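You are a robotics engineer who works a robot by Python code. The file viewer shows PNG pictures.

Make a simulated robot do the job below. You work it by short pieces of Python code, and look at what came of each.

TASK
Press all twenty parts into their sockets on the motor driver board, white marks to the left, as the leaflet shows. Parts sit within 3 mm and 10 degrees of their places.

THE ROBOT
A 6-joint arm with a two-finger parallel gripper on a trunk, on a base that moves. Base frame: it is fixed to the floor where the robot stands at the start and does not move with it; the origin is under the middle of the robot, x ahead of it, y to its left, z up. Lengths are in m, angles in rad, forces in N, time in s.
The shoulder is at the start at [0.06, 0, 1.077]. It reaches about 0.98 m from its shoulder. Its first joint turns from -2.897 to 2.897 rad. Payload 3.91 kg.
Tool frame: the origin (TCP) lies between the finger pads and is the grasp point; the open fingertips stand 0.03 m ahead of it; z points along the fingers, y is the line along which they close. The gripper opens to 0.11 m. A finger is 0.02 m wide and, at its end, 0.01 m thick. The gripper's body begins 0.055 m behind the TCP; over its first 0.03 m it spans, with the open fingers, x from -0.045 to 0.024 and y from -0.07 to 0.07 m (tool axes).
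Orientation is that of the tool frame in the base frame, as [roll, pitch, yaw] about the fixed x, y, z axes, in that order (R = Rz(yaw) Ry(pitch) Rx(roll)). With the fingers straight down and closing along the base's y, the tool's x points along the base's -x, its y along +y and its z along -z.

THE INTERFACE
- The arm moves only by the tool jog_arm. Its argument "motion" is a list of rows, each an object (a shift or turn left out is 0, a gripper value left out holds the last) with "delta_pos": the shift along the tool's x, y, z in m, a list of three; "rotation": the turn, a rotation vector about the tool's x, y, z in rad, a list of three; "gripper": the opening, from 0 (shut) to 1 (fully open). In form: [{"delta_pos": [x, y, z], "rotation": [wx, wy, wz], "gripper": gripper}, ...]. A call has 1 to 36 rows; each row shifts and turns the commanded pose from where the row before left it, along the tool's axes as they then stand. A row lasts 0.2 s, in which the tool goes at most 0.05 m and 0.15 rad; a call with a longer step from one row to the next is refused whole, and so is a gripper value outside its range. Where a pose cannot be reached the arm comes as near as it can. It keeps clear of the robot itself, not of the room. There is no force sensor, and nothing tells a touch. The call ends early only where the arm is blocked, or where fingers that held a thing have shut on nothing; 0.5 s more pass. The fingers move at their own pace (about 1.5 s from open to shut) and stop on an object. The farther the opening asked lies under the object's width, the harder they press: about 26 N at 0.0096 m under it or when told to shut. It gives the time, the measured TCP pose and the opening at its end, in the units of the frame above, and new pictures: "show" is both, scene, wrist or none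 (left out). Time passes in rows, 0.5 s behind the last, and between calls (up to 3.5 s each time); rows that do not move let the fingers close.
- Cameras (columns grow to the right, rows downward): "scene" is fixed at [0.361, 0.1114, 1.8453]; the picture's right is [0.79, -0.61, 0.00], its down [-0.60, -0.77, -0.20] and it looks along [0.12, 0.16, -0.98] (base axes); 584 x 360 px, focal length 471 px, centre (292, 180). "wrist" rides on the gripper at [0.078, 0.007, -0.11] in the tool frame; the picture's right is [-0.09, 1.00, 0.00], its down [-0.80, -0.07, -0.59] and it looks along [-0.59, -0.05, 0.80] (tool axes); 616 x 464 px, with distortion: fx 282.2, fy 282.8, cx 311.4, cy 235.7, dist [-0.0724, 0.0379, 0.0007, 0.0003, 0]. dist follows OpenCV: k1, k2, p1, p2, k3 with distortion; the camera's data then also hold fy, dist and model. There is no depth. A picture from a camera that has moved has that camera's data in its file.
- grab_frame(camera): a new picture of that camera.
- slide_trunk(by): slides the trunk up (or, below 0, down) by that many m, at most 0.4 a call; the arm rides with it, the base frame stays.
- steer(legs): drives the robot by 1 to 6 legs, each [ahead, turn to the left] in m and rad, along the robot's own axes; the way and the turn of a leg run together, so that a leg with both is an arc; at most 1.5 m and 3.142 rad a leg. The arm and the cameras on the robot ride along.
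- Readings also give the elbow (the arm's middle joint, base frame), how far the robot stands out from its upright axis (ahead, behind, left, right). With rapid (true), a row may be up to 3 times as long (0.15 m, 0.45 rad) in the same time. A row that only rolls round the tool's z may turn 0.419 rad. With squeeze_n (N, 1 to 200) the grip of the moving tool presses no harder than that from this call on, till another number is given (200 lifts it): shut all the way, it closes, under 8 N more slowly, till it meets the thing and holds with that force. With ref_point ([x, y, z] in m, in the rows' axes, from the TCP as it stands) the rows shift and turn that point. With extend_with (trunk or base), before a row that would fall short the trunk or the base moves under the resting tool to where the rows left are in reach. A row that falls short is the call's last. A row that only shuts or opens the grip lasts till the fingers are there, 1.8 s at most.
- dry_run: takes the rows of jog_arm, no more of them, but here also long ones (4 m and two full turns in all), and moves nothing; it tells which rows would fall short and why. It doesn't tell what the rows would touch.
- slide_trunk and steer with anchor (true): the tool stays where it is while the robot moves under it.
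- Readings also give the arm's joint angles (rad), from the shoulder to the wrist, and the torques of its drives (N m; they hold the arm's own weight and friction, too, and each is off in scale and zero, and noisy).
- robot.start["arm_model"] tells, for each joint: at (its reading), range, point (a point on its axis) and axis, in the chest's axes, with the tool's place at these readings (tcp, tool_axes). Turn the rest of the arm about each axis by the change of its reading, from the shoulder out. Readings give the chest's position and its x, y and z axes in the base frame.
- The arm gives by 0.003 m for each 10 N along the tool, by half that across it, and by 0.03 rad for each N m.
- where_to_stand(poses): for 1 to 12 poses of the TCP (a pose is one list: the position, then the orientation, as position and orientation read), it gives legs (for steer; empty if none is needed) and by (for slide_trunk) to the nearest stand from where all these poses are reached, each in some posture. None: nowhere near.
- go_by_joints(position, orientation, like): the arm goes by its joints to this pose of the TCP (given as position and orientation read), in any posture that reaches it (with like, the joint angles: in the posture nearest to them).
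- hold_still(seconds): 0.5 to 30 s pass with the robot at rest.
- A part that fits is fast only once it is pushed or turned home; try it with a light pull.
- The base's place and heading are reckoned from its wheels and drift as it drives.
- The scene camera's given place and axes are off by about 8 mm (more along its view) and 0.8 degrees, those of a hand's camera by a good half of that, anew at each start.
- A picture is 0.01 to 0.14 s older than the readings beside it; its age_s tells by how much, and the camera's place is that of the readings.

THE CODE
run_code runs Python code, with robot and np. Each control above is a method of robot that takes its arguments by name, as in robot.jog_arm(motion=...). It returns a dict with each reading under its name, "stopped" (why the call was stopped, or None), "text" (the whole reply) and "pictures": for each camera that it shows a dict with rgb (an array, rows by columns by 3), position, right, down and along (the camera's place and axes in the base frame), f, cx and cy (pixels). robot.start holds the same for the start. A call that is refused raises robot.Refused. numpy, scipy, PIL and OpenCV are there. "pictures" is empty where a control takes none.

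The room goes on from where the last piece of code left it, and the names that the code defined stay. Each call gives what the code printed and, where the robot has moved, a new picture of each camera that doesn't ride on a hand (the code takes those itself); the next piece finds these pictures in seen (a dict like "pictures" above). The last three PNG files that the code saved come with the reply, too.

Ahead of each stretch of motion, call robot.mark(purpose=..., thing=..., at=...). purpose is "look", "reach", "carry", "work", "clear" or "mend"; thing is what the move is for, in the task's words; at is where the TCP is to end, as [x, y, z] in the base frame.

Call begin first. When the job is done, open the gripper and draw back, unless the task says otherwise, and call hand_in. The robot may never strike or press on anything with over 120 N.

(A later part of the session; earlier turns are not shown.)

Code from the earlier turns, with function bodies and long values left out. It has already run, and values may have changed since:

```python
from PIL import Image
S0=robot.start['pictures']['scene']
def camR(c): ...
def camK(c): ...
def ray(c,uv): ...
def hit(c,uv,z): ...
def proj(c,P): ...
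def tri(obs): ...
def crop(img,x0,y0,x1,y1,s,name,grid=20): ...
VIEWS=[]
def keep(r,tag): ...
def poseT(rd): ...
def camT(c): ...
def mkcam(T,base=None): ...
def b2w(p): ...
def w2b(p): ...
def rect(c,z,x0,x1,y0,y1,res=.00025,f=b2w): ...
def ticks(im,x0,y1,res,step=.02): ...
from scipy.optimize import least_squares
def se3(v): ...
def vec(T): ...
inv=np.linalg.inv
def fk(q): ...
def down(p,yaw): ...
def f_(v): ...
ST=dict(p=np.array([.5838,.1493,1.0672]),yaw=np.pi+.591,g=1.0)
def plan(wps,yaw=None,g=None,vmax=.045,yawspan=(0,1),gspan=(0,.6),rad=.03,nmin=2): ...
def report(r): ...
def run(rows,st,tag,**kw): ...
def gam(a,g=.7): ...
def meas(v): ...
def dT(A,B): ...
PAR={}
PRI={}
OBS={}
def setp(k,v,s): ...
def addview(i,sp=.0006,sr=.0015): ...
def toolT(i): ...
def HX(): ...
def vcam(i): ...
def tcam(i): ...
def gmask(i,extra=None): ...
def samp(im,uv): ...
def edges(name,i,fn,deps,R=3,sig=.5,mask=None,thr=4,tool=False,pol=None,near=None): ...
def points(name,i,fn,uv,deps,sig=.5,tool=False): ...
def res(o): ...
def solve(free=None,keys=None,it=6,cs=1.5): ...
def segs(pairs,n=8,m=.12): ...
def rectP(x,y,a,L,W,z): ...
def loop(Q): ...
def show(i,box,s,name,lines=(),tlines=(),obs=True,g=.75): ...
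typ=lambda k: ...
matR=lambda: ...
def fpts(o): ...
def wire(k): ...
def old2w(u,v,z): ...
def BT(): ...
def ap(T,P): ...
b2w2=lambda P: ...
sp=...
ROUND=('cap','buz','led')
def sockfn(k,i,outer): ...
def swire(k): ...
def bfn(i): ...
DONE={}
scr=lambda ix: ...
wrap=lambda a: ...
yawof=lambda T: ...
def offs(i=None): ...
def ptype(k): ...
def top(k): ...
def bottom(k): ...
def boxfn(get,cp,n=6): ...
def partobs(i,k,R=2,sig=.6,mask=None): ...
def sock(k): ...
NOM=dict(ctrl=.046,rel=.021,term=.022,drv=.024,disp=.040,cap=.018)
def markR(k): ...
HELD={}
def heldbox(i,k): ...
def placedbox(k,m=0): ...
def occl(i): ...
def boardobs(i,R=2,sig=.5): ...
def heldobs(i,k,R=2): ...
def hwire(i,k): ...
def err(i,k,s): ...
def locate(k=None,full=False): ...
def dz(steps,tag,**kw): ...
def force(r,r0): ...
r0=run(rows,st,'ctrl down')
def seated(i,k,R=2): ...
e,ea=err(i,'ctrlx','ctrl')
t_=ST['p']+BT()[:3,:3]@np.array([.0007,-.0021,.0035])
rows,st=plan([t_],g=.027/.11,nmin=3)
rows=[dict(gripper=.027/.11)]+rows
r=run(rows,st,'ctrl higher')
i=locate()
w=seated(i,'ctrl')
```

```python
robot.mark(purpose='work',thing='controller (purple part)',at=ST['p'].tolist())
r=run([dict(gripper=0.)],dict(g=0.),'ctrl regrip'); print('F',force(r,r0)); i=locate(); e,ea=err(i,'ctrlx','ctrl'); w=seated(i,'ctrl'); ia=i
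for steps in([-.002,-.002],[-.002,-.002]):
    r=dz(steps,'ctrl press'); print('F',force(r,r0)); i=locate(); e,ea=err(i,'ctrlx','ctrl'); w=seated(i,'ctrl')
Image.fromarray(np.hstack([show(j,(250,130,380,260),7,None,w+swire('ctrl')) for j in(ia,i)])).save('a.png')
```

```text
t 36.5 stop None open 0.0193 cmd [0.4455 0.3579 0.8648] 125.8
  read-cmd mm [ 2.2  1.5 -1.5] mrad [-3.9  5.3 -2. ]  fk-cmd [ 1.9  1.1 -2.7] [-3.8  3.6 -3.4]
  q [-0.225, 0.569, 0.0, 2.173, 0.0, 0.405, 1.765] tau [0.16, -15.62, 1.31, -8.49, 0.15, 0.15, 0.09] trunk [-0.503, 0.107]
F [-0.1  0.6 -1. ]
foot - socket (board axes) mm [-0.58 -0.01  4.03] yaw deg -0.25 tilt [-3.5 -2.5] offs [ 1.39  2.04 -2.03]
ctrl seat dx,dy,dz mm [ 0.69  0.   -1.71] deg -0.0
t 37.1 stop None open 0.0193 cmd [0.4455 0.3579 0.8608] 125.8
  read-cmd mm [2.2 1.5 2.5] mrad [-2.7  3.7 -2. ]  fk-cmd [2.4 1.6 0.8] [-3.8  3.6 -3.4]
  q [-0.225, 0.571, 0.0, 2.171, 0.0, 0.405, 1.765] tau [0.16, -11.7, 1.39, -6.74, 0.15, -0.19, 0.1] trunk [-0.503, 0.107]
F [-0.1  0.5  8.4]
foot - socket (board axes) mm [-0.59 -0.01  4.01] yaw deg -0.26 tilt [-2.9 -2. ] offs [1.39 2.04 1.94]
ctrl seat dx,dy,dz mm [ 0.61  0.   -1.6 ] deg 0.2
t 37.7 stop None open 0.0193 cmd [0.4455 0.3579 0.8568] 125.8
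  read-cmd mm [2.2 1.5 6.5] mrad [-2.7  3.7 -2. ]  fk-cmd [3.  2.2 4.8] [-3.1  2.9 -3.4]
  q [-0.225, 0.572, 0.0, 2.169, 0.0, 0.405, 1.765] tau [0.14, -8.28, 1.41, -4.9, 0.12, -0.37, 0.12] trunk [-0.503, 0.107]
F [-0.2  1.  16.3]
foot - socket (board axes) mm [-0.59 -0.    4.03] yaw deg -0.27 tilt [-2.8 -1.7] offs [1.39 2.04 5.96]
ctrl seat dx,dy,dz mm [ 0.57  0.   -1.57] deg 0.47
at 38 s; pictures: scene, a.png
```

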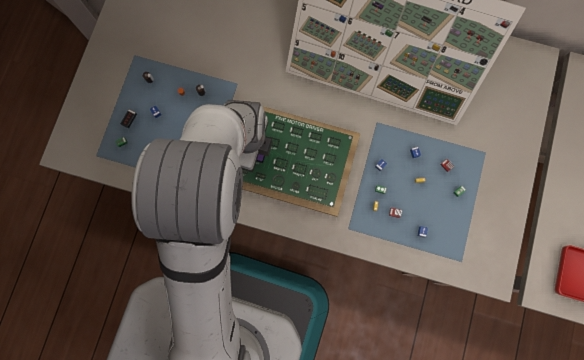

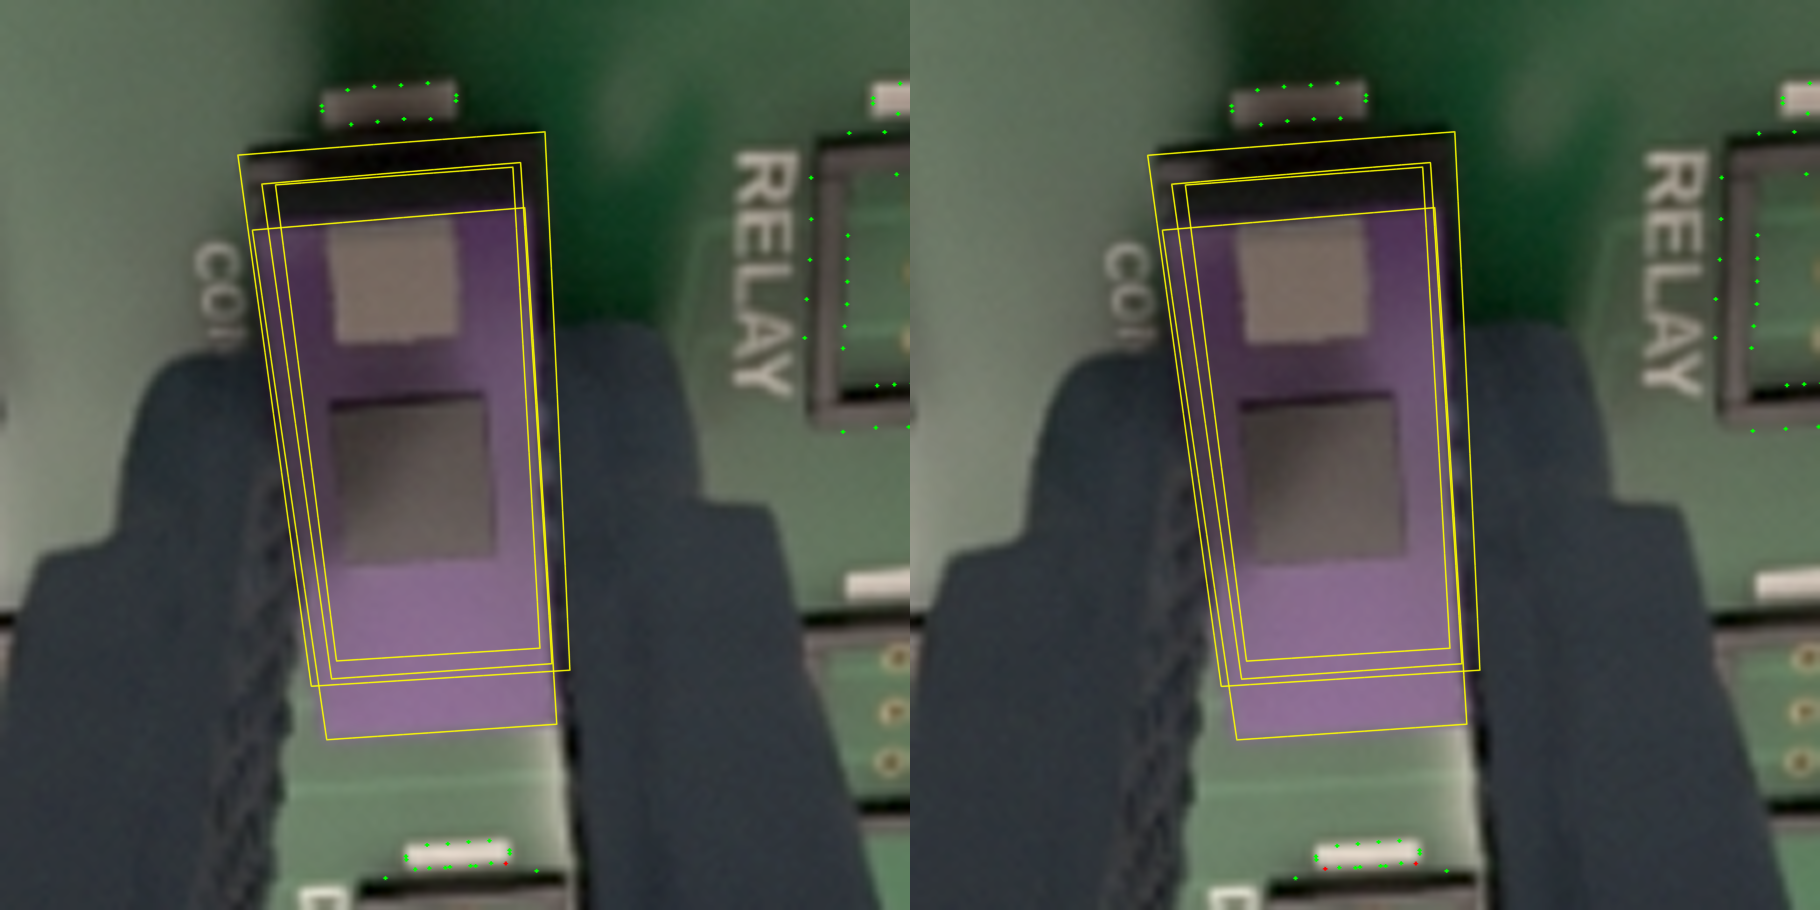

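```python
r=dz([.004,.003,.002,.001],'ctrl pull'); print('F',force(r,r0)); i=locate(); e,ea=err(i,'ctrlx','ctrl'); w=seated(i,'ctrl')
Image.fromarray(np.hstack([show(j,(250,130,380,260),7,None,swire('ctrl')) for j in(ia,i)])).save('a.png')
```

```text
t 38.7 stop None open 0.0193 cmd [0.4455 0.3579 0.8668] 125.8
  read-cmd mm [ 2.3  1.6 -3.5] mrad [-5.8  6.4 -3. ]  fk-cmd [ 2.4  0.7 -3.8] [-3.   4.4 -4.1]
  q [-0.223, 0.567, 0.0, 2.173, 0.003, 0.407, 1.761] tau [1.17, -18.17, 1.34, -9.94, -0.22, -0.04, 0.12] trunk [-0.503, 0.107]
F [-2.4 -0.7 -6.6]
foot - socket (board axes) mm [-0.58  0.02  4.02] yaw deg -0.25 tilt [-4.7 -3.1] offs [ 1.42  2.06 -4.04]
ctrl seat dx,dy,dz mm [ 0.63  0.   -1.66] deg 0.27
at 39 s; pictures: scene, a.png
```

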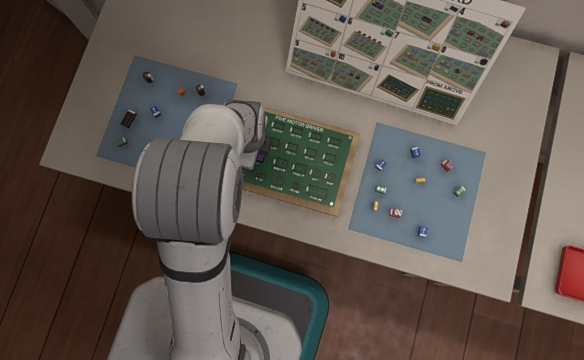

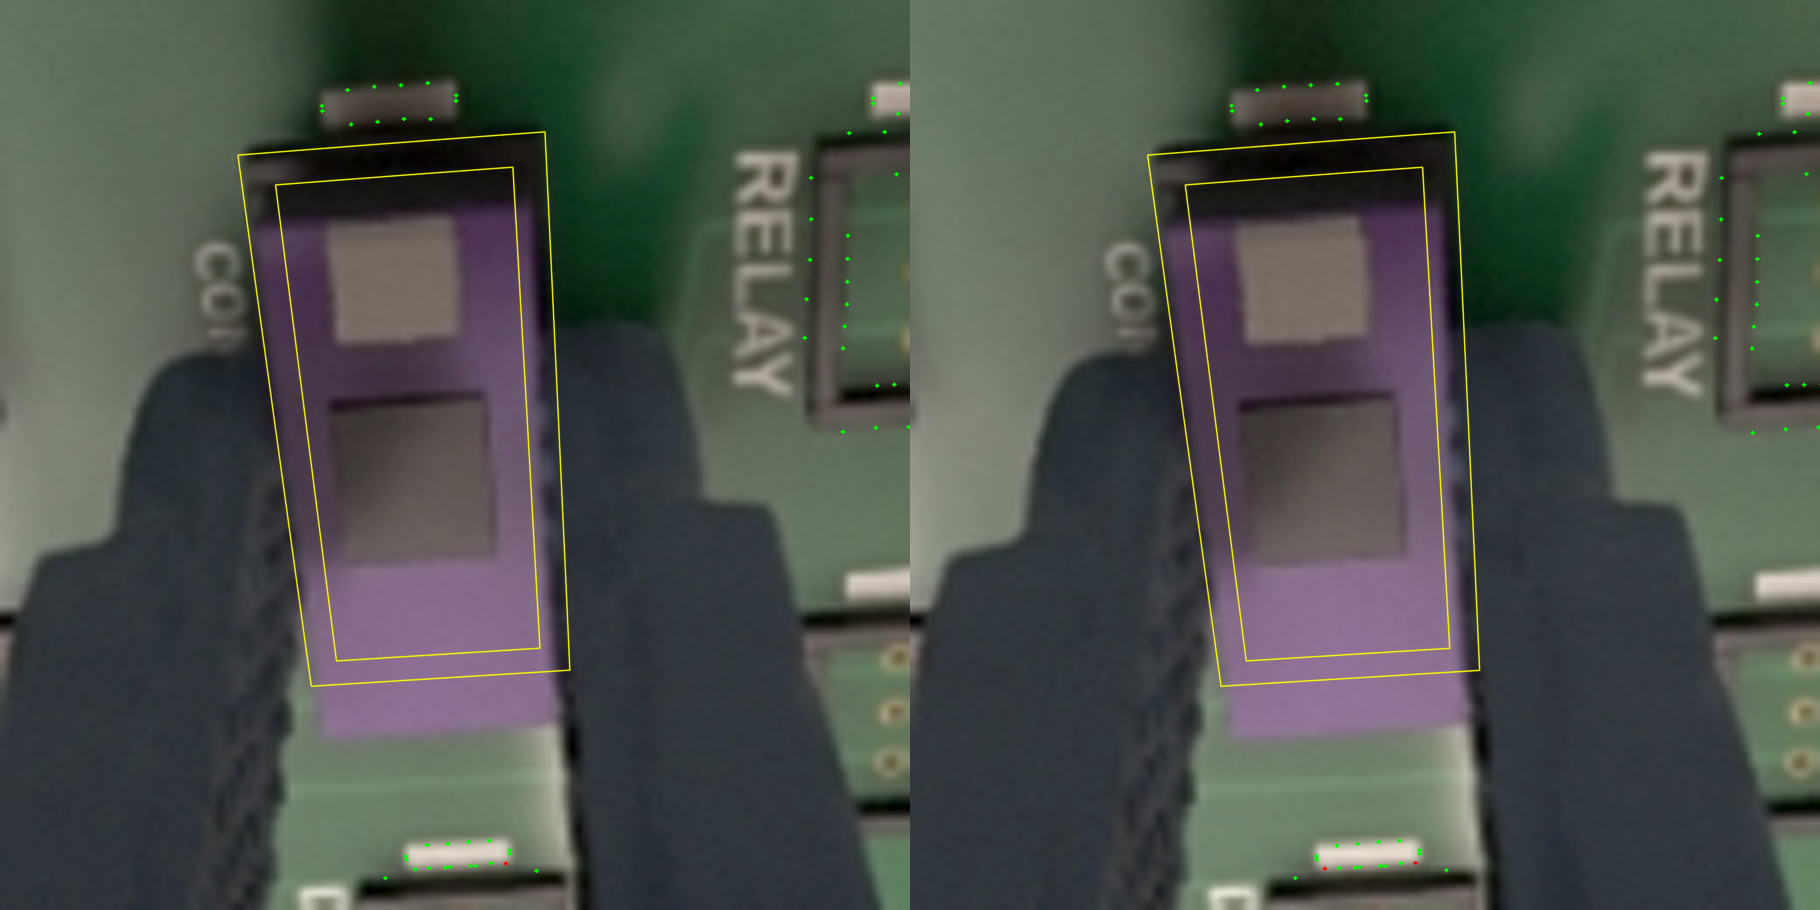

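```python
z0=PAR['z0'][0]; M=rectP(*PAR['matR'],z0)
Pw=np.vstack([M,scr([0,1,2,3])()]); uv=np.array([(461.7,261.7),(485.4,151.7),(376,121.7),(347.8,228.6),(331,203.3),(349.4,137.2),(249.4,109),(228.3,174)])
ML=np.array([(203.2,186.6),(237.4,83.6),(133.7,54.4),(95.7,155.7)]); TS=camT(S0)
def f_(v):
    c=mkcam(TS@se3(v[:6]),S0); return np.r_[(proj(c,Pw)-uv).ravel()/.3,(proj(c,rectP(v[6],v[7],PAR['matR'][2],.26,.26,z0))-ML).ravel()/.3,v[:3]/.02,v[3:6]/.02]
s_=least_squares(f_,np.r_[np.zeros(6),.35,.55]); SC=mkcam(TS@se3(s_.x[:6]),S0); print(s_.x,np.abs(s_.fun).max())
setp('matL',[*s_.x[6:],PAR['matR'][2],.26,.26],[.004,.004,.01,.0005,.0005]); matL=lambda:segs(loop(rectP(*PAR['matL'],PAR['z0'][0])),30,.02)
setp('disp',[.040,.020,.014],[.0005,.0005,.003]); setp('cap',[.0175,.0175,.03],[.002,.002,.006]); setp('buz',[.023,.023,.016],[.002,.002,.006]); setp('led',[.0135,.0135,.02],[.002,.002,.006])
PRI['drv']=(np.array([.024,.018,.0135]),np.array([.0002,.0002,.001]))
tp={'cap1':((142.7,75.5),(148.7,74.5)),'cap2':((197.1,89.6),(201.5,86)),'disp':((123.8,125),(131.5,110.6)),'rel_L1':((152,106.8),(156.4,114.2)),'rel_L2':((207.6,125.3),(199.9,119.6)),'term_L1':((116.3,142.6),(124.6,138.9)),'term_L2':((169.6,150.5),(169.1,160)),'term_L3':((191.2,167.4),(186.8,158.7)),
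'rel_R1':((417.2,155.2),(414.4,147)),'rel_R2':((384.2,160.8),(378.1,167.4)),'drv1':((450.8,168),(443.3,160.5)),'term_R2':((456.2,193.6),(464,187.4)),'fuse1':((415.7,180),(424.9,178.9)),'buz':((191,141.2),(191.01,141.2)),'led':((180.3,90.3),(180.31,90.3))}
for k,v in tp.items():
    Q=hit(SC,v,z0+PAR[typ(k)][2]); d=Q[1]-Q[0]; setp('p'+k,[*Q.mean(0)[:2],np.arctan2(d[1],d[0])],[.01,.01,.3])
import itertools
LEFT=PAR['B'][2]+np.pi; SH=np.array([.1565,.0495])
GR=[(['disp'],['disp']),(['drv1','drv2'],['drv_2','drv_1']),(['rel_L1','rel_L2','rel_R2','rel_R3','rel_R1'],['rel_%d'%j for j in range(1,6)]),(['term_L1','term_L2','term_L3','term_R1','term_R2'],['term_%d'%j for j in range(1,6)]),(['fuse2','fuse1'],['fuse_1','fuse_2']),(['buz'],['buz']),(['led'],['led']),(['cap1','cap2'],['cap_1','cap_2'])]
def opts(k):
    x,y,a=PAR['p'+k]; az=np.arctan2(y-SH[1],x-SH[0]); out=[]
    for f in(0,1):
        if k in('buz','led'): out.append((LEFT+f*np.pi,f)); continue
        for n in range(-2,5):
            yp=a+n*np.pi
            if (n%2==f or typ(k)=='fuse') and abs(np.pi+az-yp)<2.85: out.append((yp,f))
    return out
cost=lambda d,a:max((d+.1)/.032,abs(a)/.115)+2*abs(a)
best={(0,'ctrl'):(0,[])}
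for ks,ss in GR:
    nb={}
    for perm in itertools.permutations(range(len(ks))):
        cur=best
        for j in perm:
            k,s=ks[j],ss[j]; nx={}
            for (f0,s0),(c0,seq) in cur.items():
                for yp,f in opts(k):
                    c=c0+cost(np.linalg.norm(sock(s0)[:2]-PAR['p'+k][:2]),yp-LEFT-f0*np.pi)+cost(np.linalg.norm(sock(s)[:2]-PAR['p'+k][:2]),yp-LEFT-f*np.pi)
                    if (f,s) not in nx or c<nx[(f,s)][0]: nx[(f,s)]=(c,seq+[(k,s,yp,f)])
            cur=nx
        for kk,v in cur.items():
            if kk not in nb or v[0]<nb[kk][0]: nb[kk]=v
    best=nb
SEQ=min(best.values())[1]
for k,s,yp,f in SEQ: print(k,s,PAR['p'+k][:2],round(np.degrees(PAR['p'+k][2])),'pick',round(np.degrees(yp)),'place',round(np.degrees(LEFT+f*np.pi)))
```

```text
[-0.0019  0.009  -0.01   -0.0056  0.0043  0.004   0.345   0.5578] 1.5098357657098425
disp disp [0.2743 0.6107] 28 pick 208 place 306
drv1 drv_2 [0.7803 0.0735] 94 pick 274 place 306
drv2 drv_1 [0.6171 0.0635] 128 pick 308 place 306
rel_L1 rel_1 [0.3326 0.5841] -96 pick 264 place 126
rel_L2 rel_2 [0.4051 0.4908] 105 pick 105 place 126
rel_R3 rel_4 [ 0.6363 -0.0059] -141 pick 219 place 126
rel_R1 rel_5 [0.742  0.1402] 67 pick 67 place 126
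rel_R2 rel_3 [0.6609 0.1656] -171 pick 189 place 126
term_L1 term_1 [0.2309 0.5735] -13 pick 167 place 306
term_L3 term_3 [0.3228 0.4352] 80 pick 260 place 306
term_L2 term_2 [0.2985 0.4773] -128 pick 232 place 126
term_R2 term_5 [0.7612 0.0108] -1 pick 179 place 306
term_R1 term_4 [0.625  0.1227] -54 pick 306 place 126
fuse1 fuse_2 [0.7075 0.0847] -31 pick 149 place 126
fuse2 fuse_1 [0.5911 0.102 ] -138 pick 42 place 126
buz buz [0.3562 0.4746] -38 pick 126 place 126
led led [0.4083 0.5876] -38 pick 126 place 126
cap1 cap_1 [0.3668 0.6627] -28 pick 152 place 306
cap2 cap_2 [0.4457 0.561 ] 4 pick 184 place 306
at 39 s; pictures: none, as the robot has not moved
```

```python
NAME=dict(ctrl='controller (purple part)',disp='display',drv='driver (red part)',rel='relay (blue part)',term='motor terminal (green part)',fuse='fuse (yellow part)',buz='buzzer',led='speed knob (orange part)',cap='capacitor')
ST['p']=ST['p']+[.0014,.002,-.0022]
def report(r):
    print('t',r['time'],'stop',r['stopped'],'open',r['opening'],'read-cmd',((np.array(r['position'])-ST['p'])*1e3).round(1),'q7',r['joint angles'][6])
ONMAT={k for k,*_ in SEQ}; GRIP=dict(disp=.0392,drv=.039,rel=.041,term=.040,fuse=.0405,buz=.040,led=.041,cap=.044)
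def circ(x,y,r,z,n=32): a=np.linspace(0,2*np.pi,n,endpoint=False); return np.c_[x+r*np.cos(a),y+r*np.sin(a),0*a+z]
def release(s):
    w=PAR[typ(s)][1]+.008; robot.mark(purpose='clear',thing=NAME[typ(s)],at=(ST['p']+[0,0,.03]).tolist())
    r=run([dict(gripper=w/.11)],dict(g=w/.11),s+' released'); DONE.setdefault(s,len(VIEWS)-1); return r
def reach(n,fix=None):
    k,s,yp,f=SEQ[n]; x,y,a=PAR['p'+k]; p_=ST['p']; t=typ(k); zh=PAR['z0'][0]+.03+PAR[t][2]+.027; zt=.912 if n<18 else .922
    rows,st=plan([[p_[0],p_[1],zt],[x,y,zt],[x,y,zh]],yaw=yp,g=(PAR[t][1]+.014)/.11,yawspan=(.14,.95),gspan=(.3,1),rad=.022)
    if fix is not None:
        rows[-2]['rotation'][:2]=(down([0,0,0],yp)[:3,:3].T@np.r_[fix,0])[:2].tolist()
    d=robot.dry_run(motion=rows)['text']; assert 'every row' in d,d
    robot.mark(purpose='reach',thing=NAME[t],at=[x,y,PAR['z0'][0]+GRIP[t]])
    r=run(rows,st,k+' hover'); addview(len(VIEWS)-1); return len(VIEWS)-1
def fitpart(i,k,Rs=(6,3,1.5)):
    mt,mf=('matL',matL) if PAR['p'+k][1]>.3 else('matR',matR)
    for R in Rs:
        edges(mt,i,mf,[mt,'z0'],R,.7); partobs(i,k,R); solve(['v%d'%i,'p'+k,ptype(k),mt],it=3)
    print(k,PAR['p'+k],PAR[ptype(k)],'in tool',(ap(inv(toolT(i)),[*PAR['p'+k][:2],PAR['z0'][0]])*1e3).round(1),'dyaw',np.degrees((PAR['p'+k][2]-yawof(toolT(i))+np.pi/2)%np.pi-np.pi/2).round(1),'offs',(offs(i)[0]*1e3).round(1),'tilt',(toolT(i)[:2,2]*1e3).round(1))
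r=release('ctrl'); assert r['opening']>.025
i=reach(0,[.002,-.003])
_=show(i,(0,0,616,300),3,'a.png',sum([wire(k) for k in ONMAT],[]))
fitpart(i,'disp')
_=show(i,(240,100,380,240),7,'b.png',wire('disp'))
```

```text
t 39.6 stop None open 0.0283 read-cmd [ 0.4 -0.8  0.3] q7 1.758
t 42.8 stop None open 0.034 read-cmd [ 1.2  1.7 -0.6] q7 0.887
disp [0.2741 0.6111 0.4613] [0.0391 0.0201 0.0144] in tool [ 1.8  0.1 71.1] dyaw -1.3 offs [1.1 1.1 0.1] tilt [6.1 1.1]
at 43 s; pictures: scene, a.png, b.png
```

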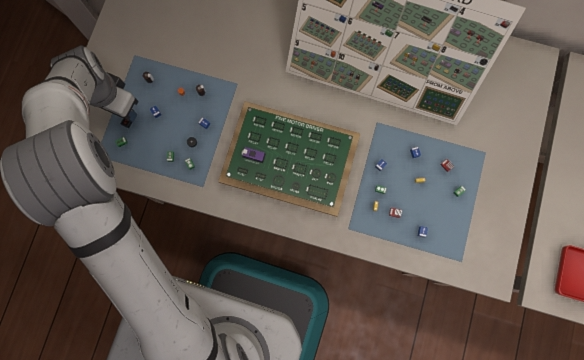

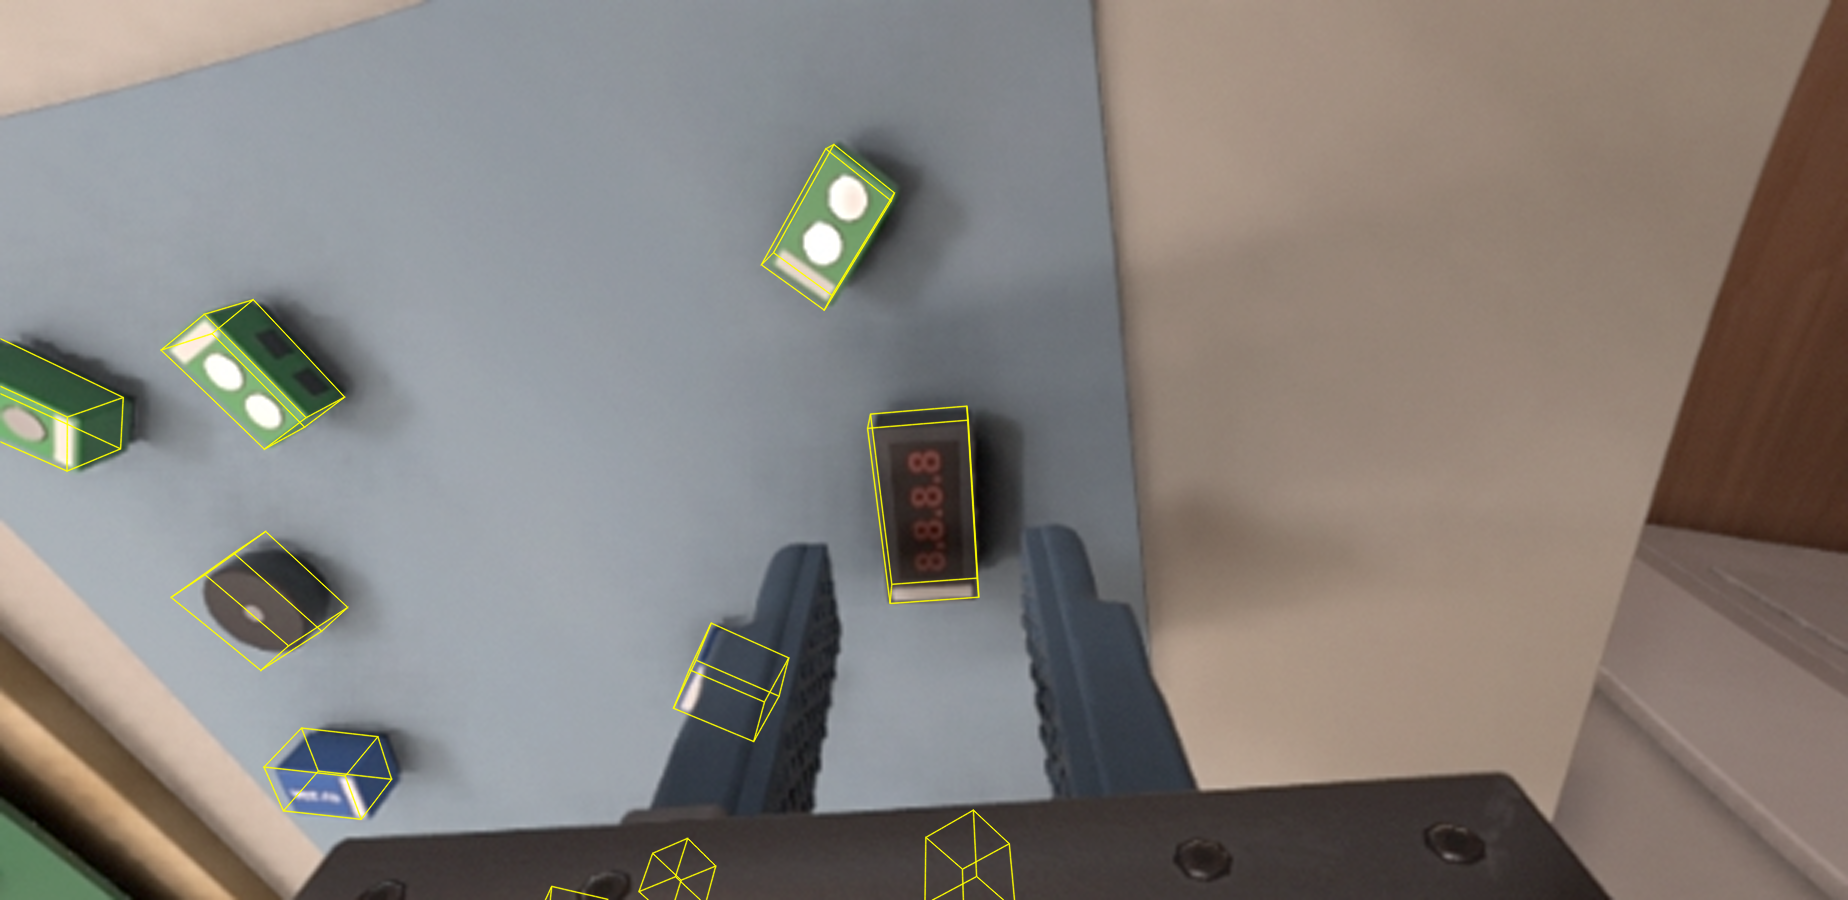

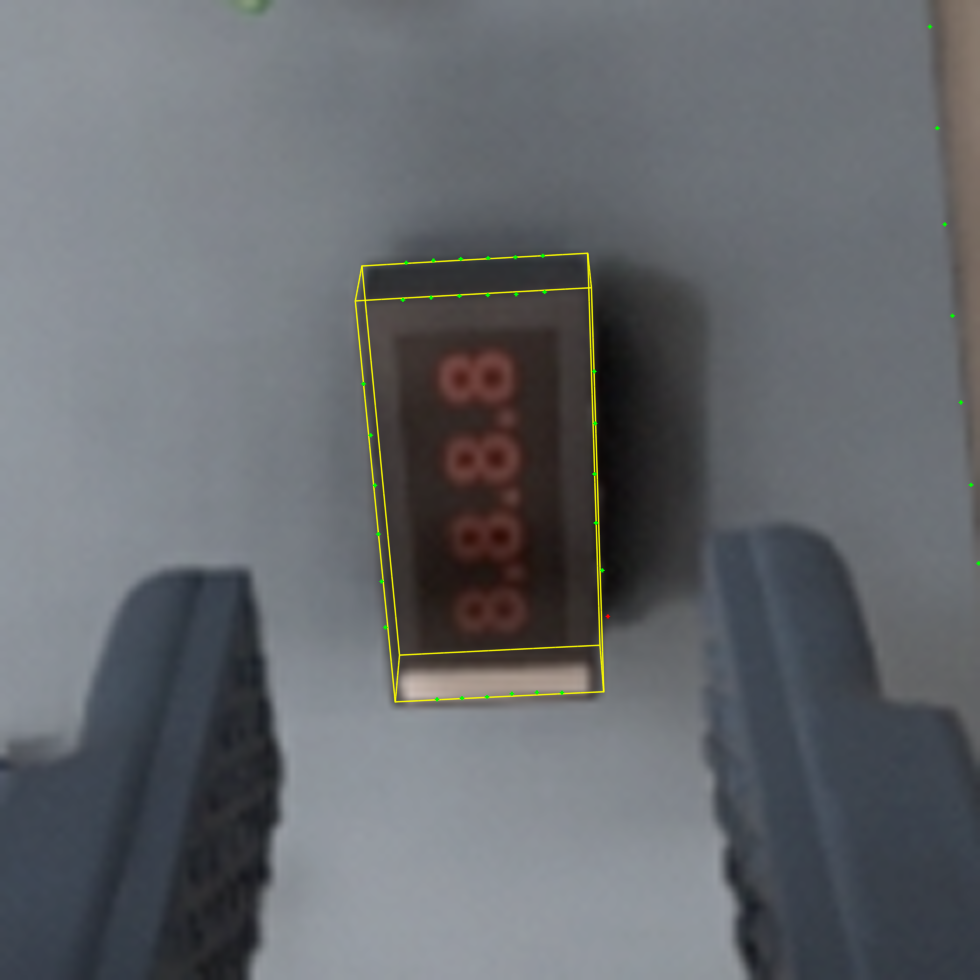

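```python
def Tz(x,y,a,z): c,s=np.cos(a),np.sin(a); return np.array([[c,-s,0,x],[s,c,0,y],[0,0,1,z],[0,0,0,1.]])
FLIP=np.diag([1.,-1,-1,1])
Fmat=lambda k:(lambda:Tz(*PAR['p'+k],PAR['z0'][0]))
Fheld=lambda k:(lambda:Tz(*PAR['h'+k])@FLIP)
Fseat=lambda s:(lambda:BT()@Tz(*(PAR['s'+s]+PAR['q'+s][:2]),np.pi+PAR['q'+s][2],PAR['q'+s][3]))
for t_,v in dict(disp=(.0023,.003,.018),rel=(.0025,.0032,.014),term=(.002,.003,.011),drv=(.0025,.003,.013)).items(): setp('w'+t_,v,.0007)
def localedges(t,cp):
    if t in ROUND:
        a=np.linspace(0,2*np.pi,32,endpoint=False); nn=np.c_[np.cos(a),np.sin(a),0*a]; tt=np.c_[-nn[:,1],nn[:,0],0*a]; r=PAR[t][0]/2; D=np.linalg.norm(cp[:2]); a0=np.arctan2(cp[1],cp[0]); b=np.arccos(min(1,r/D))
        near=nn[:,:2]@cp[:2]>r+.25*D; ns=np.array([[np.cos(a0+b),np.sin(a0+b),0],[np.cos(a0-b),np.sin(a0-b),0]])
        def fn():
            r,H,h=PAR[t][0]/2,PAR[t][2],PAR['pin'][0]; P,T=segs([(n*r+[0,0,h],n*r+[0,0,H]) for n in ns],4,.2)
            return np.vstack([nn*r+[0,0,H],nn[near]*r+[0,0,h],P]),np.vstack([tt,tt[near],T])
        return fn
    get=lambda:(rectP(0,0,0,*PAR[t]),rectP(0,0,0,*PAR[t][:2],PAR['pin'][0])); a,b=get(); vis=[];wide=[]
    for j,nn in enumerate(np.array([[1,0,0],[0,1,0],[-1,0,0],[0,-1,0]])):
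        v=cp-(a[j]+a[(j+1)%4])/2; w=nn@v*(a[0,2]-b[0,2])/(v@v)*282; vis.append(w>0); wide.append(w>3.5)
    def fn():
        a,b=get(); E=[]
        for j in range(4):
            k=(j+1)%4
            if (not vis[j] or wide[j]) and not(j==0 and 'w'+t in PAR and t!='drv') and not(t=='drv' and j==2 and not vis[j]): E.append((a[j],a[k]))
            if vis[j]: E.append((b[j],b[k]))
        return segs(E,7,.15)
    return fn
def lwire(t):
    if t in ROUND: return loop(circ(0,0,PAR[t][0]/2,PAR[t][2]))+loop(circ(0,0,PAR[t][0]/2,PAR['pin'][0]))+[(np.array([0,0,PAR[t][2]]),np.array([PAR[t][0]/2,0,PAR[t][2]]))]
    a,b=rectP(0,0,0,*PAR[t]),rectP(0,0,0,*PAR[t][:2],PAR['pin'][0]); return loop(a)+loop(b)+list(zip(a,b))+(loop(wrect(t)) if 'w'+t in PAR else [])
wrect=lambda t:rectP(PAR[t][0]/2-PAR['w'+t][0],0,0,*PAR['w'+t][1:],PAR[t][2]+.0002)
fwire=lambda F,t:[(ap(F(),a),ap(F(),b)) for a,b in lwire(t)]
ONES=np.ones((464,616),np.uint8); ONES[258:]=0
def objobs(name,i,F,t,deps,R,tool=False,mask=None):
    cp=ap(inv(F()),HX()[:3,3] if tool else vcam(i)['position']); le=localedges(t,cp)
    def W(f):
        def fn(): P,T=f(); M=F(); return ap(M,P),T@M[:3,:3].T
        return fn
    edges(name,i,W(le),deps+[t,'pin'],R,.5,mask,tool=tool,thr=2.5)
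    if 'w'+t in PAR: edges(name+'w',i,W(lambda:tuple(np.vstack(z) for z in zip(segs(loop(wrect(t))[0::2],5,.2),segs(loop(wrect(t))[1::2],2,.42)))),deps+[t,'w'+t],R,.4,mask,tool=tool,pol=(1,1,1),thr=8)
def partobs(i,k,R=2,mask=None): objobs('e'+k,i,Fmat(k),ptype(k),['p'+k,'z0'],R,mask=mask)
wire=lambda k:fwire(Fmat(k),ptype(k))
def inl(name,i):
    rr=np.concatenate([res(OBS[(n,i)]) for n in(name,name+'w') if (n,i) in OBS] or [[9.]]); return int((np.abs(rr)<1.5).sum()),len(rr)
def fitpart(i,k,Rs=(5,2.5,1.2),mask=None):
    mt,mf=('matL',matL) if PAR['p'+k][1]>.3 else('matR',matR); t=ptype(k)
    oth=[]
    for o in ONMAT-{k}:
        P=top(o); u=proj(vcam(i),P).round().astype(int)
        if np.linalg.norm(PAR['p'+o][:2]-PAR['p'+k][:2])<.16 and typ(o) in('rel','term','fuse') and (u>5).all() and (u<[610,400]).all() and gmask(i)[u[:,1],u[:,0]].all(): oth.append(o)
    for R in Rs:
        edges(mt,i,mf,[mt,'z0'],R,.7); partobs(i,k,R,mask)
        for o in oth: partobs(i,o,min(R,3))
        solve(['v%d'%i,'p'+k,mt]+['p'+o for o in oth]+([t]+(['w'+t] if 'w'+t in PAR else []) if R<3 else []),it=3)
    pt=ap(inv(toolT(i)),[*PAR['p'+k][:2],PAR['z0'][0]]); da=(PAR['p'+k][2]-yawof(toolT(i))+np.pi/2)%np.pi-np.pi/2
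    print(k,PAR['p'+k],PAR[t],'inl',inl('e'+k,i),'in tool',(pt*1e3).round(1),'dyaw',np.degrees(da).round(1),'offs',(offs(i)[0]*1e3).round(1),'tilt',(toolT(i)[:2,2]*1e3).round(1)); return pt,da
for t_,d_ in dict(disp=(.040,.020),rel=(.021,.016),term=(.022,.013),fuse=(.020,.007)).items(): PRI[t_]=(np.r_[d_,PAR[t_][2]],np.array([.0002,.0002,.002]))
def descend(n):
    k,s,yp,f=SEQ[n]; t=typ(k); dp,dy=offs(); x,y,a=PAR['p'+k]; tgt=np.array([x,y,PAR['z0'][0]+GRIP[t]])
    da=0 if t in('buz','led') else (a-ST['yaw']+np.pi/2)%np.pi-np.pi/2
    rows,st=plan([tgt-dp],yaw=ST['yaw']+da,vmax=.014,yawspan=(0,.7))
    robot.mark(purpose='reach',thing=NAME[t],at=tgt.tolist()); r=run(rows,st,k+' around'); i=len(VIEWS)-1; addview(i)
    pt,da=fitpart(i,k,(3,2,1.2),ONES); good,al=inl('e'+k,i)
    assert r['stopped'] is None and abs(pt[0])<.003 and abs(pt[1])<.0025 and good>=20 and pt[2]>.038,'check before closing'
    return i
def close(n):
    k,s,yp,f=SEQ[n]; t=typ(k); j=len(VIEWS)-1; pt=ap(inv(toolT(j)),[*PAR['p'+k][:2],PAR['z0'][0]])
    r=run([dict(gripper=0.)],dict(g=0.),k+' grip'); i=j+1; addview(i)
    setp('h'+k,[pt[0],0,np.pi*f,pt[2]],[.001,.0003,.01,.0003]); fitheld(i,k)
    assert abs(r['opening']-PAR[t][0 if t in ROUND else 1])<.0035,'opening'
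    return i
def fitheld(i,k):
    HELD[i]=k
    for R in(2,1.2): objobs('h'+k,i,Fheld(k),typ(k),['h'+k],R,True,ONES); solve(['h'+k],keys=[('h'+k,i),('h'+k+'w',i)],it=3)
    print('held',(PAR['h'+k][[0,1,3]]*1e3).round(2),np.degrees(PAR['h'+k][2]).round(2),'inl',inl('h'+k,i))
hwire=lambda i,k:fwire(Fheld(k),ptype(k))
ih=i; PAR['disp'][0]=.04; fitpart(ih,'disp',(2.5,1.2))
ia=descend(0); ig=close(0)
BOX=(250,120,375,255)
Image.fromarray(np.hstack([show(ih,BOX,5,None,wire('disp')),show(ia,BOX,5,None,wire('disp')),show(ig,BOX,5,None,(),hwire(ig,'disp'))])).save('a.png')
```

```text
disp [0.2746 0.6113 0.4483] [0.04   0.02   0.0149] inl (42, 42) in tool [ 1.2 -0.1 71.5] dyaw -2.1 offs [1.1 1.1 0.5] tilt [5.6 1.1]
t 44.1 stop None open 0.034 read-cmd [ 1.7  2.1 -0.2] q7 0.929
disp [0.2745 0.6112 0.4513] [0.04   0.0199 0.015 ] inl (41, 41) in tool [ 0.3  0.1 39.2] dyaw 0.5 offs [1.4 1.1 0.5] tilt [5.5 0.5]
t 44.9 stop None open 0.0189 read-cmd [ 1.8  2.2 -0.4] q7 0.929
held [ 0.24 -0.19 39.12] 179.86 inl (37, 41)
at 45 s; pictures: scene, a.png
```

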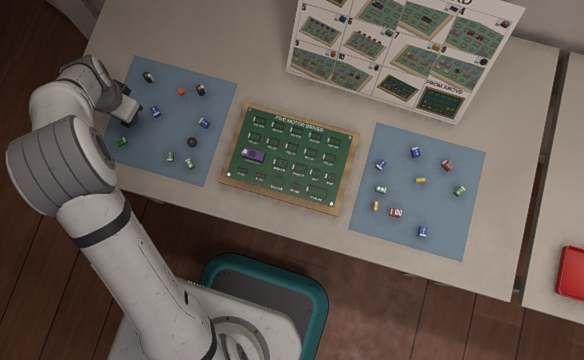

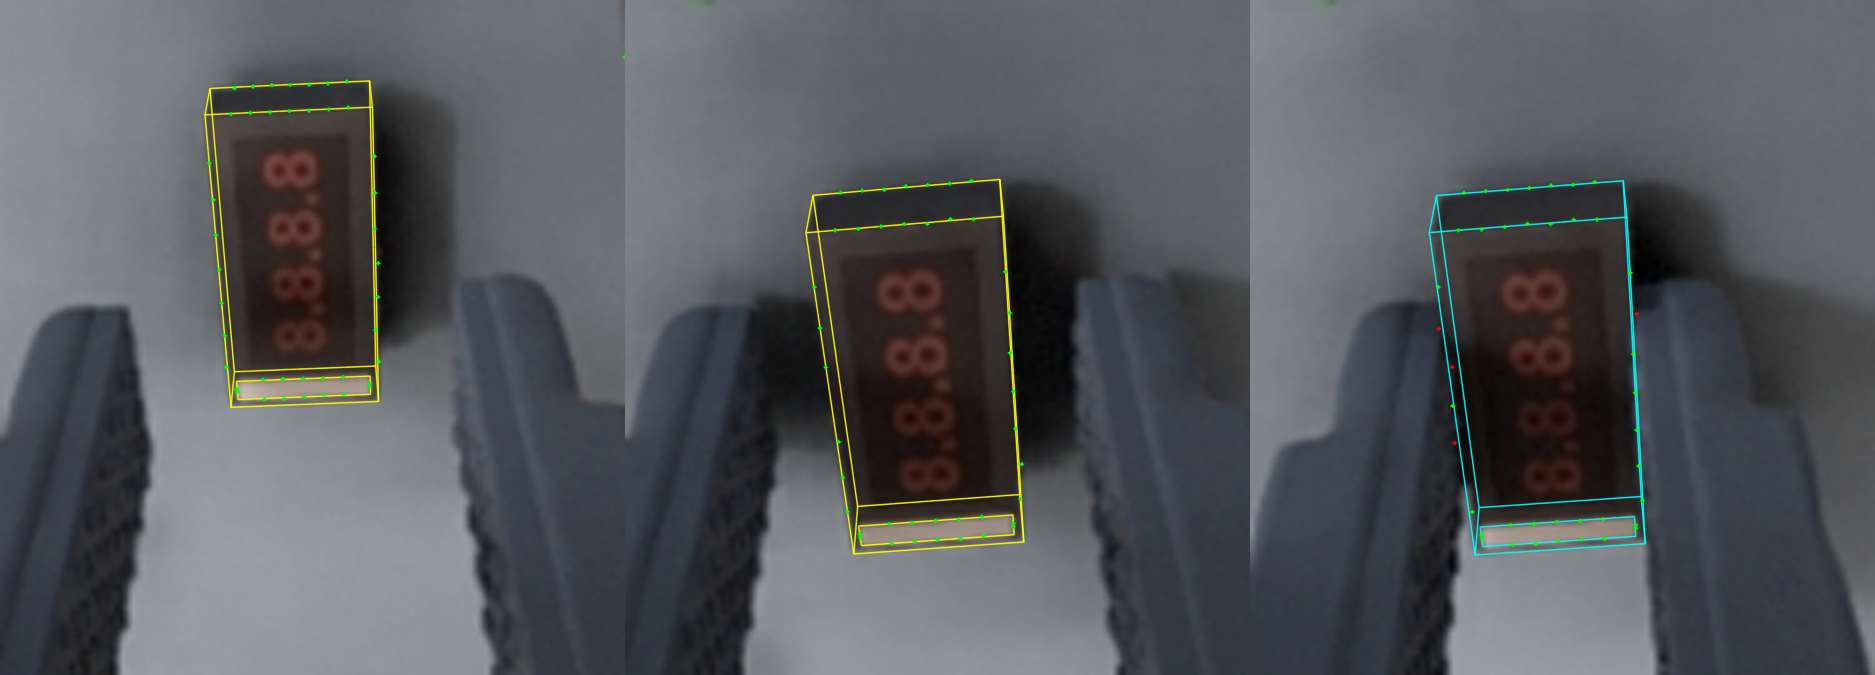

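```python
KEY=[0,1,2,6,7]
for kk in list(OBS):
    if 'B' in OBS[kk]['deps'] and kk[1] not in KEY: OBS.pop(kk)
OFF=np.array([.001,.001,.0005])
def carry(n):
    k,s,yp,f=SEQ[n]; t=typ(k); p_=ST['p']; h=PAR['h'+k]; yaw=PAR['B'][2]+np.pi*(1+f)
    if t=='cap': yaw+=wrap(h[2]-np.pi*f)
    q=sock(s)-down([0,0,0],yaw)[:3,:3]@h[[0,1,3]]; c=q-OFF; zt=c[2]+(.05 if n<18 else .058)
    rows,st=plan([[p_[0],p_[1],zt],[c[0],c[1],zt],c+[0,0,.016]],yaw=yaw,yawspan=(.1,.9),rad=.022)
    d=robot.dry_run(motion=rows)['text']; assert 'every row' in d,d
    robot.mark(purpose='carry',thing=NAME[t],at=q.tolist()); r=run(rows,st,k+' over '+s); assert r['stopped'] is None
    i=locate(k); fitheld(i,k); return i
def refine(i):
    KEY.append(i); keys=[kk for kk,o in OBS.items() if kk[1] in KEY or (kk[1]<=6)]
    free=['B','Bd','X','rim','mk','scr','z0','matR','fing']+['s'+k for k in sp]+['S'+t for t in ROUND]+['mcap']+['v%d'%j for j in sorted(set(KEY+[3,4]))]+['p'+k for k in('ctrl','ctrlx','rel_R3','term_R1','fuse2','drv2')]+['ctrl','rel','term','fuse','drv','pin','hctrlx']
    solve(free,keys,it=3); boardobs(i,1.2); solve(free,keys,it=3); print('B',PAR['B'],'X',PAR['X'],'z0',PAR['z0'])
allsock=lambda:sum([swire(k) for k in sp if k not in DONE],[])
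i=carry(0); e,ea=err(i,'disp','disp'); refine(i); fitpart(ih,'disp',(1.5,)); pt,_=fitpart(ia,'disp',(1.5,),ONES); PRI['hdisp'][0][3]=pt[2]; fitheld(i,'disp'); e,ea=err(i,'disp','disp'); print(PAR['v%d'%i])
_=show(i,(60,100,440,280),5,'a.png',allsock(),hwire(i,'disp'))
```

```text
t 48.8 stop None open 0.0189 read-cmd [-0.9 -1.1 -0.5] q7 -1.782
held [ 0.22  0.08 38.96] 180.35 inl (39, 42)
foot - socket (board axes) mm [ 1.3  -2.43 15.49] yaw deg -0.79 tilt [2.1 4.3] offs [-0.01 -1.36 -0.17]
B [ 0.5107  0.3081 -0.9498  0.8232] X [ 0.0006  0.0025  0.0014 -0.0013  0.0035 -0.0063] z0 [0.7995]
disp [0.2747 0.6112 0.4516] [0.0401 0.0199 0.015 ] inl (42, 42) in tool [ 1.2 -0.1 71.6] dyaw -1.9 offs [1.2 1.1 0.4] tilt [5.3 1. ]
disp [0.2747 0.6112 0.4516] [0.0401 0.0199 0.015 ] inl (41, 41) in tool [ 0.2  0.  39.5] dyaw 0.5 offs [1.3 1.1 0.6] tilt [5.1 1.3]
held [ 0.06  0.06 39.2 ] 180.38 inl (39, 42)
foot - socket (board axes) mm [ 1.14 -2.42 15.31] yaw deg -0.87 tilt [1.2 4.3] offs [-0.2  -1.31 -0.22]
[ 0.0006 -0.0002 -0.0004  0.0013 -0.0002  0.0007]
at 49 s; pictures: scene, a.png
```

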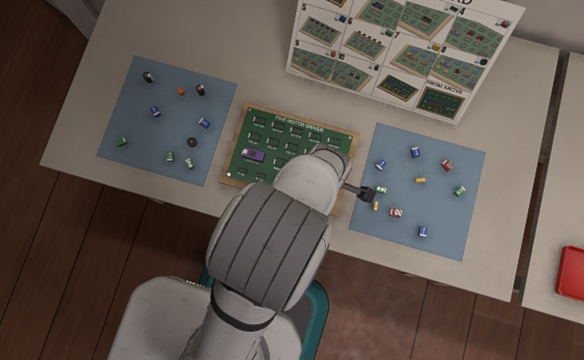

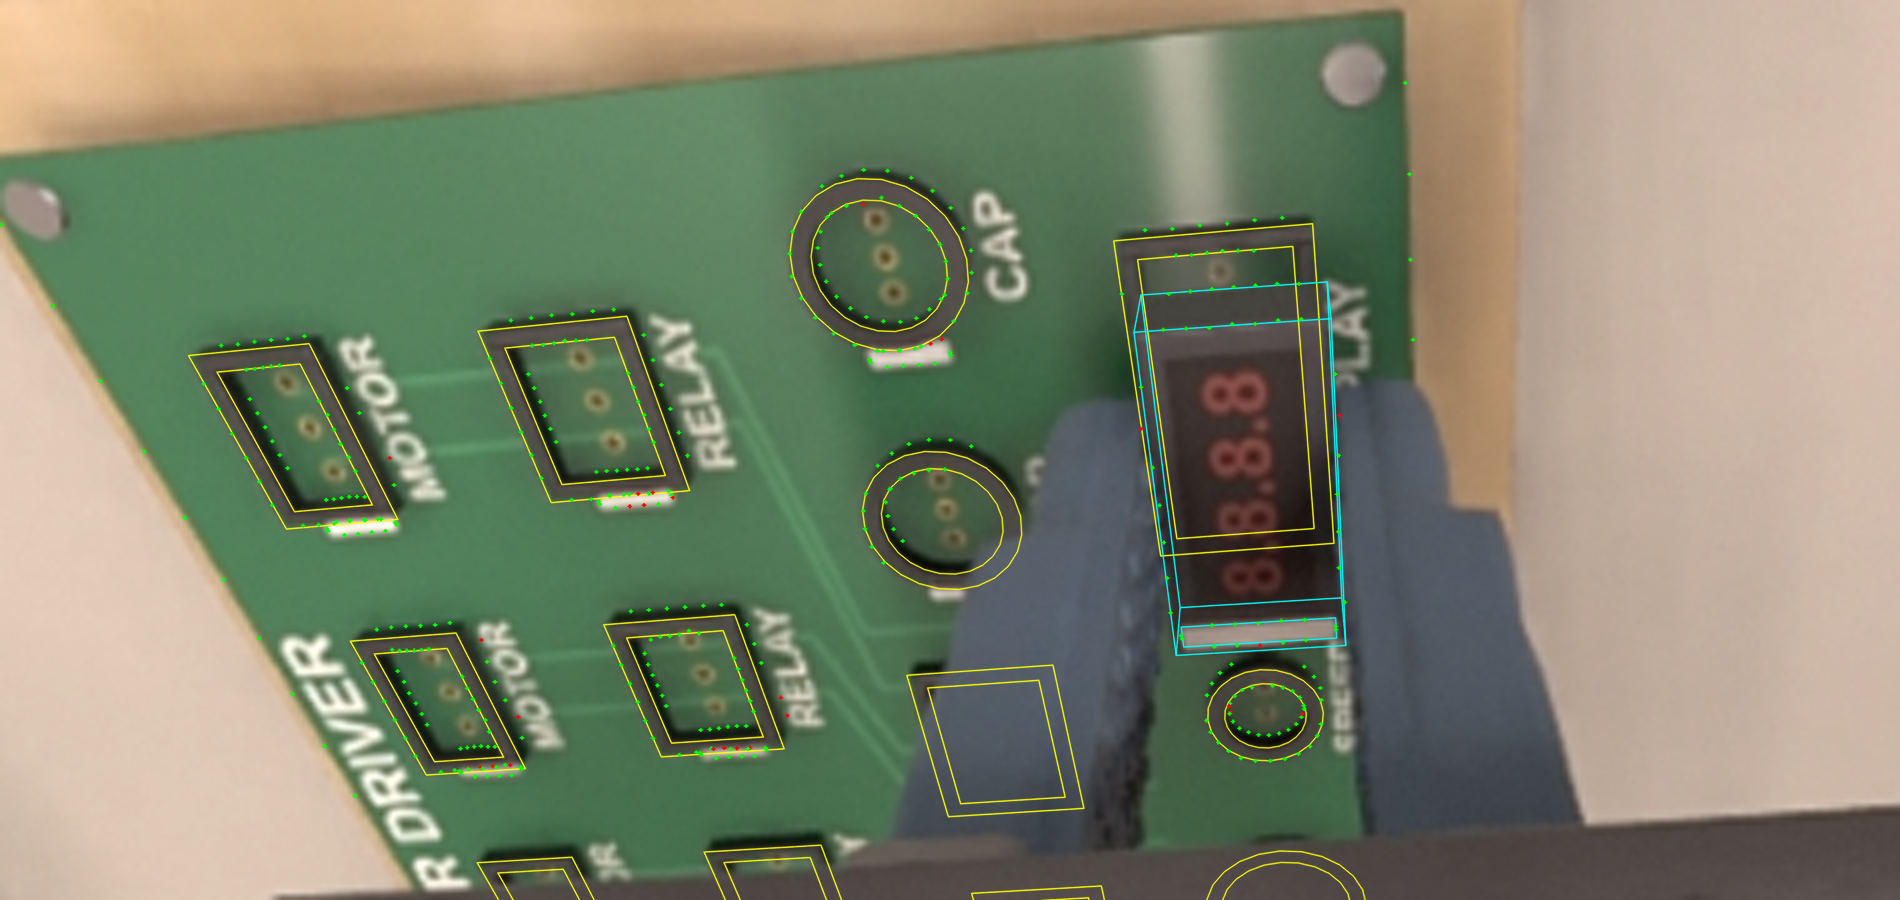

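```python
def boardobs(i,R=2,sig=.5):
    m=occl(i); far=toolT(i)[2,3]>1.
    cp=ap(inv(BT()),vcam(i)['position']); nn=np.array([[1,0],[0,1],[-1,0],[0,-1]]); use=nn@cp[:2]<np.tile(PAR['Bd'],2)/2+.03
    n=edges('Bedge',i,lambda:segs([e for e,f in zip(loop(b2w2(rectP(0,0,0,*PAR['Bd'],0))),use) if f],40,.03),['B','Bd'],R,sig,m,pol=(-1,.5,0))
    for k in sp:
        if typ(k) in NOM and not far:
            hid=cp[0]-PAR['s'+k][0]+PAR['m'+typ(k)][0]>.02
            n+=edges('m'+k,i,lambda k=k,hid=hid:tuple(np.vstack(z) for z in zip(segs(loop(b2w2(markR(k)))[2*hid::2],4,.2),segs(loop(b2w2(markR(k)))[1::2],2,.42))),['B','s'+k,'m'+typ(k),'mk'],R,.35,m,pol=(1,.3,1),thr=6)
        if DONE.get(k,1e9)<=i: continue
        for outer in(0,1): n+=edges('s%s%d'%(k,outer),i,sockfn(k,i,outer),['B','s'+k,'S'+typ(k),'rim'],R,1. if far else sig,m,thr=2.5,pol=np.array([-.6,1,0])*(-1 if outer else 1))
    return n
def err(i,k,s):
    h=PAR['h'+k]; f=ap(inv(BT())@toolT(i),[h[0],h[1],h[3]])-[*PAR['s'+s],0]; T=toolT(i)
    ea=(yawof(T)-(h[2] if typ(k) not in('buz','led') else 0)-PAR['B'][2]+np.pi/2)%np.pi-np.pi/2
    print('  foot-socket mm',(f*1e3).round(2),'yaw',round(np.degrees(ea),2),'tilt',(T[:2,2]*1e3).round(1),'offs',(offs(i)[0]*1e3).round(2)); return BT()[:3,:3]@f,ea
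CUR={}
def lower(n):
    k,s,yp,f=SEQ[n]; e,ea=err(len(VIEWS)-1,k,s); assert np.linalg.norm(e[:2])<.005 and abs(ea)<.1
    rows,st=plan([ST['p']-e+[0,0,.006]],yaw=ST['yaw']-ea,vmax=.006)
    r=run(rows,st,k+' low'); i=locate(k); e,ea=err(i,k,s); CUR.update(r0=r,i0=i,e=e,ea=ea,zfree=ST['p'][2]-e[2]); return i
def press(n,over=.008):
    k,s,yp,f=SEQ[n]; e,ea=CUR['e'],CUR['ea']; assert np.linalg.norm(e[:2])<.0022
    t_=ST['p']-e*[.8,.8,1]; R=down(t_,ST['yaw'])[:3,:3]
    pts=[ST['p'],t_+[0,0,.0045],t_+[0,0,.002],t_+[0,0,-.001],t_+[0,0,-.001-(over-.001)*.55],t_+[0,0,-over]]
    rows=[dict(delta_pos=(R.T@(b-a)).tolist()) for a,b in zip(pts,pts[1:])]; da=-ea*.7 if abs(ea)>.006 else 0.; rows[0]['rotation']=[0,0,float(-da)]
    robot.mark(purpose='work',thing=NAME[typ(k)],at=(t_+offs()[0]).tolist())
    r=run(rows,dict(p=pts[-1],yaw=ST['yaw']+da),k+' press'); print('  F',force(r,CUR['r0'])); i=locate(k); e,ea=err(i,k,s); CUR.update(ep=e,ip=i); assert r['stopped'] is None
    return i
def pull(n,up=.002):
    k,s,yp,f=SEQ[n]; D=CUR['zfree']+CUR['ep'][2]+up-ST['p'][2]
    r=dz([D*.5,D*.35,D*.15],k+' pull'); F=force(r,CUR['r0']); print('  F',F); i=locate(k); e,ea=err(i,k,s)
    ok=e[2]-CUR['ep'][2]<.0004; print('HOLDS' if ok else 'CAME FREE'); CUR['ok']=ok; return i
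boardobs(i,1.2); solve(['v%d'%i],it=3)
il=lower(0); ip=press(0)
Image.fromarray(np.hstack([show(j,BOX,7,None,swire('disp'),hwire(j,'disp')) for j in(il,ip)])).save('a.png')
```

```text
foot-socket mm [ 1.16 -2.45 15.31] yaw -0.85 tilt [1.2 5. ] offs [-0.22 -1.35 -0.21]
t 49.7 stop None open 0.0189 read-cmd [-0.   0.7 -0.6] q7 -1.794
  foot-socket mm [-0.52  0.58  5.93] yaw 0.2 tilt [2.1 4.5] offs [-0.06 -0.58 -0.28]
t 51.0 stop None open 0.0189 read-cmd [-1.   0.1  6.9] q7 -1.805
  F [-1.8  5.1  9.6]
  foot-socket mm [-0.46 -0.35 -1.83] yaw 0.14 tilt [0. 6.] offs [-0.62 -0.58  5.89]
at 51 s; pictures: scene, a.png
```

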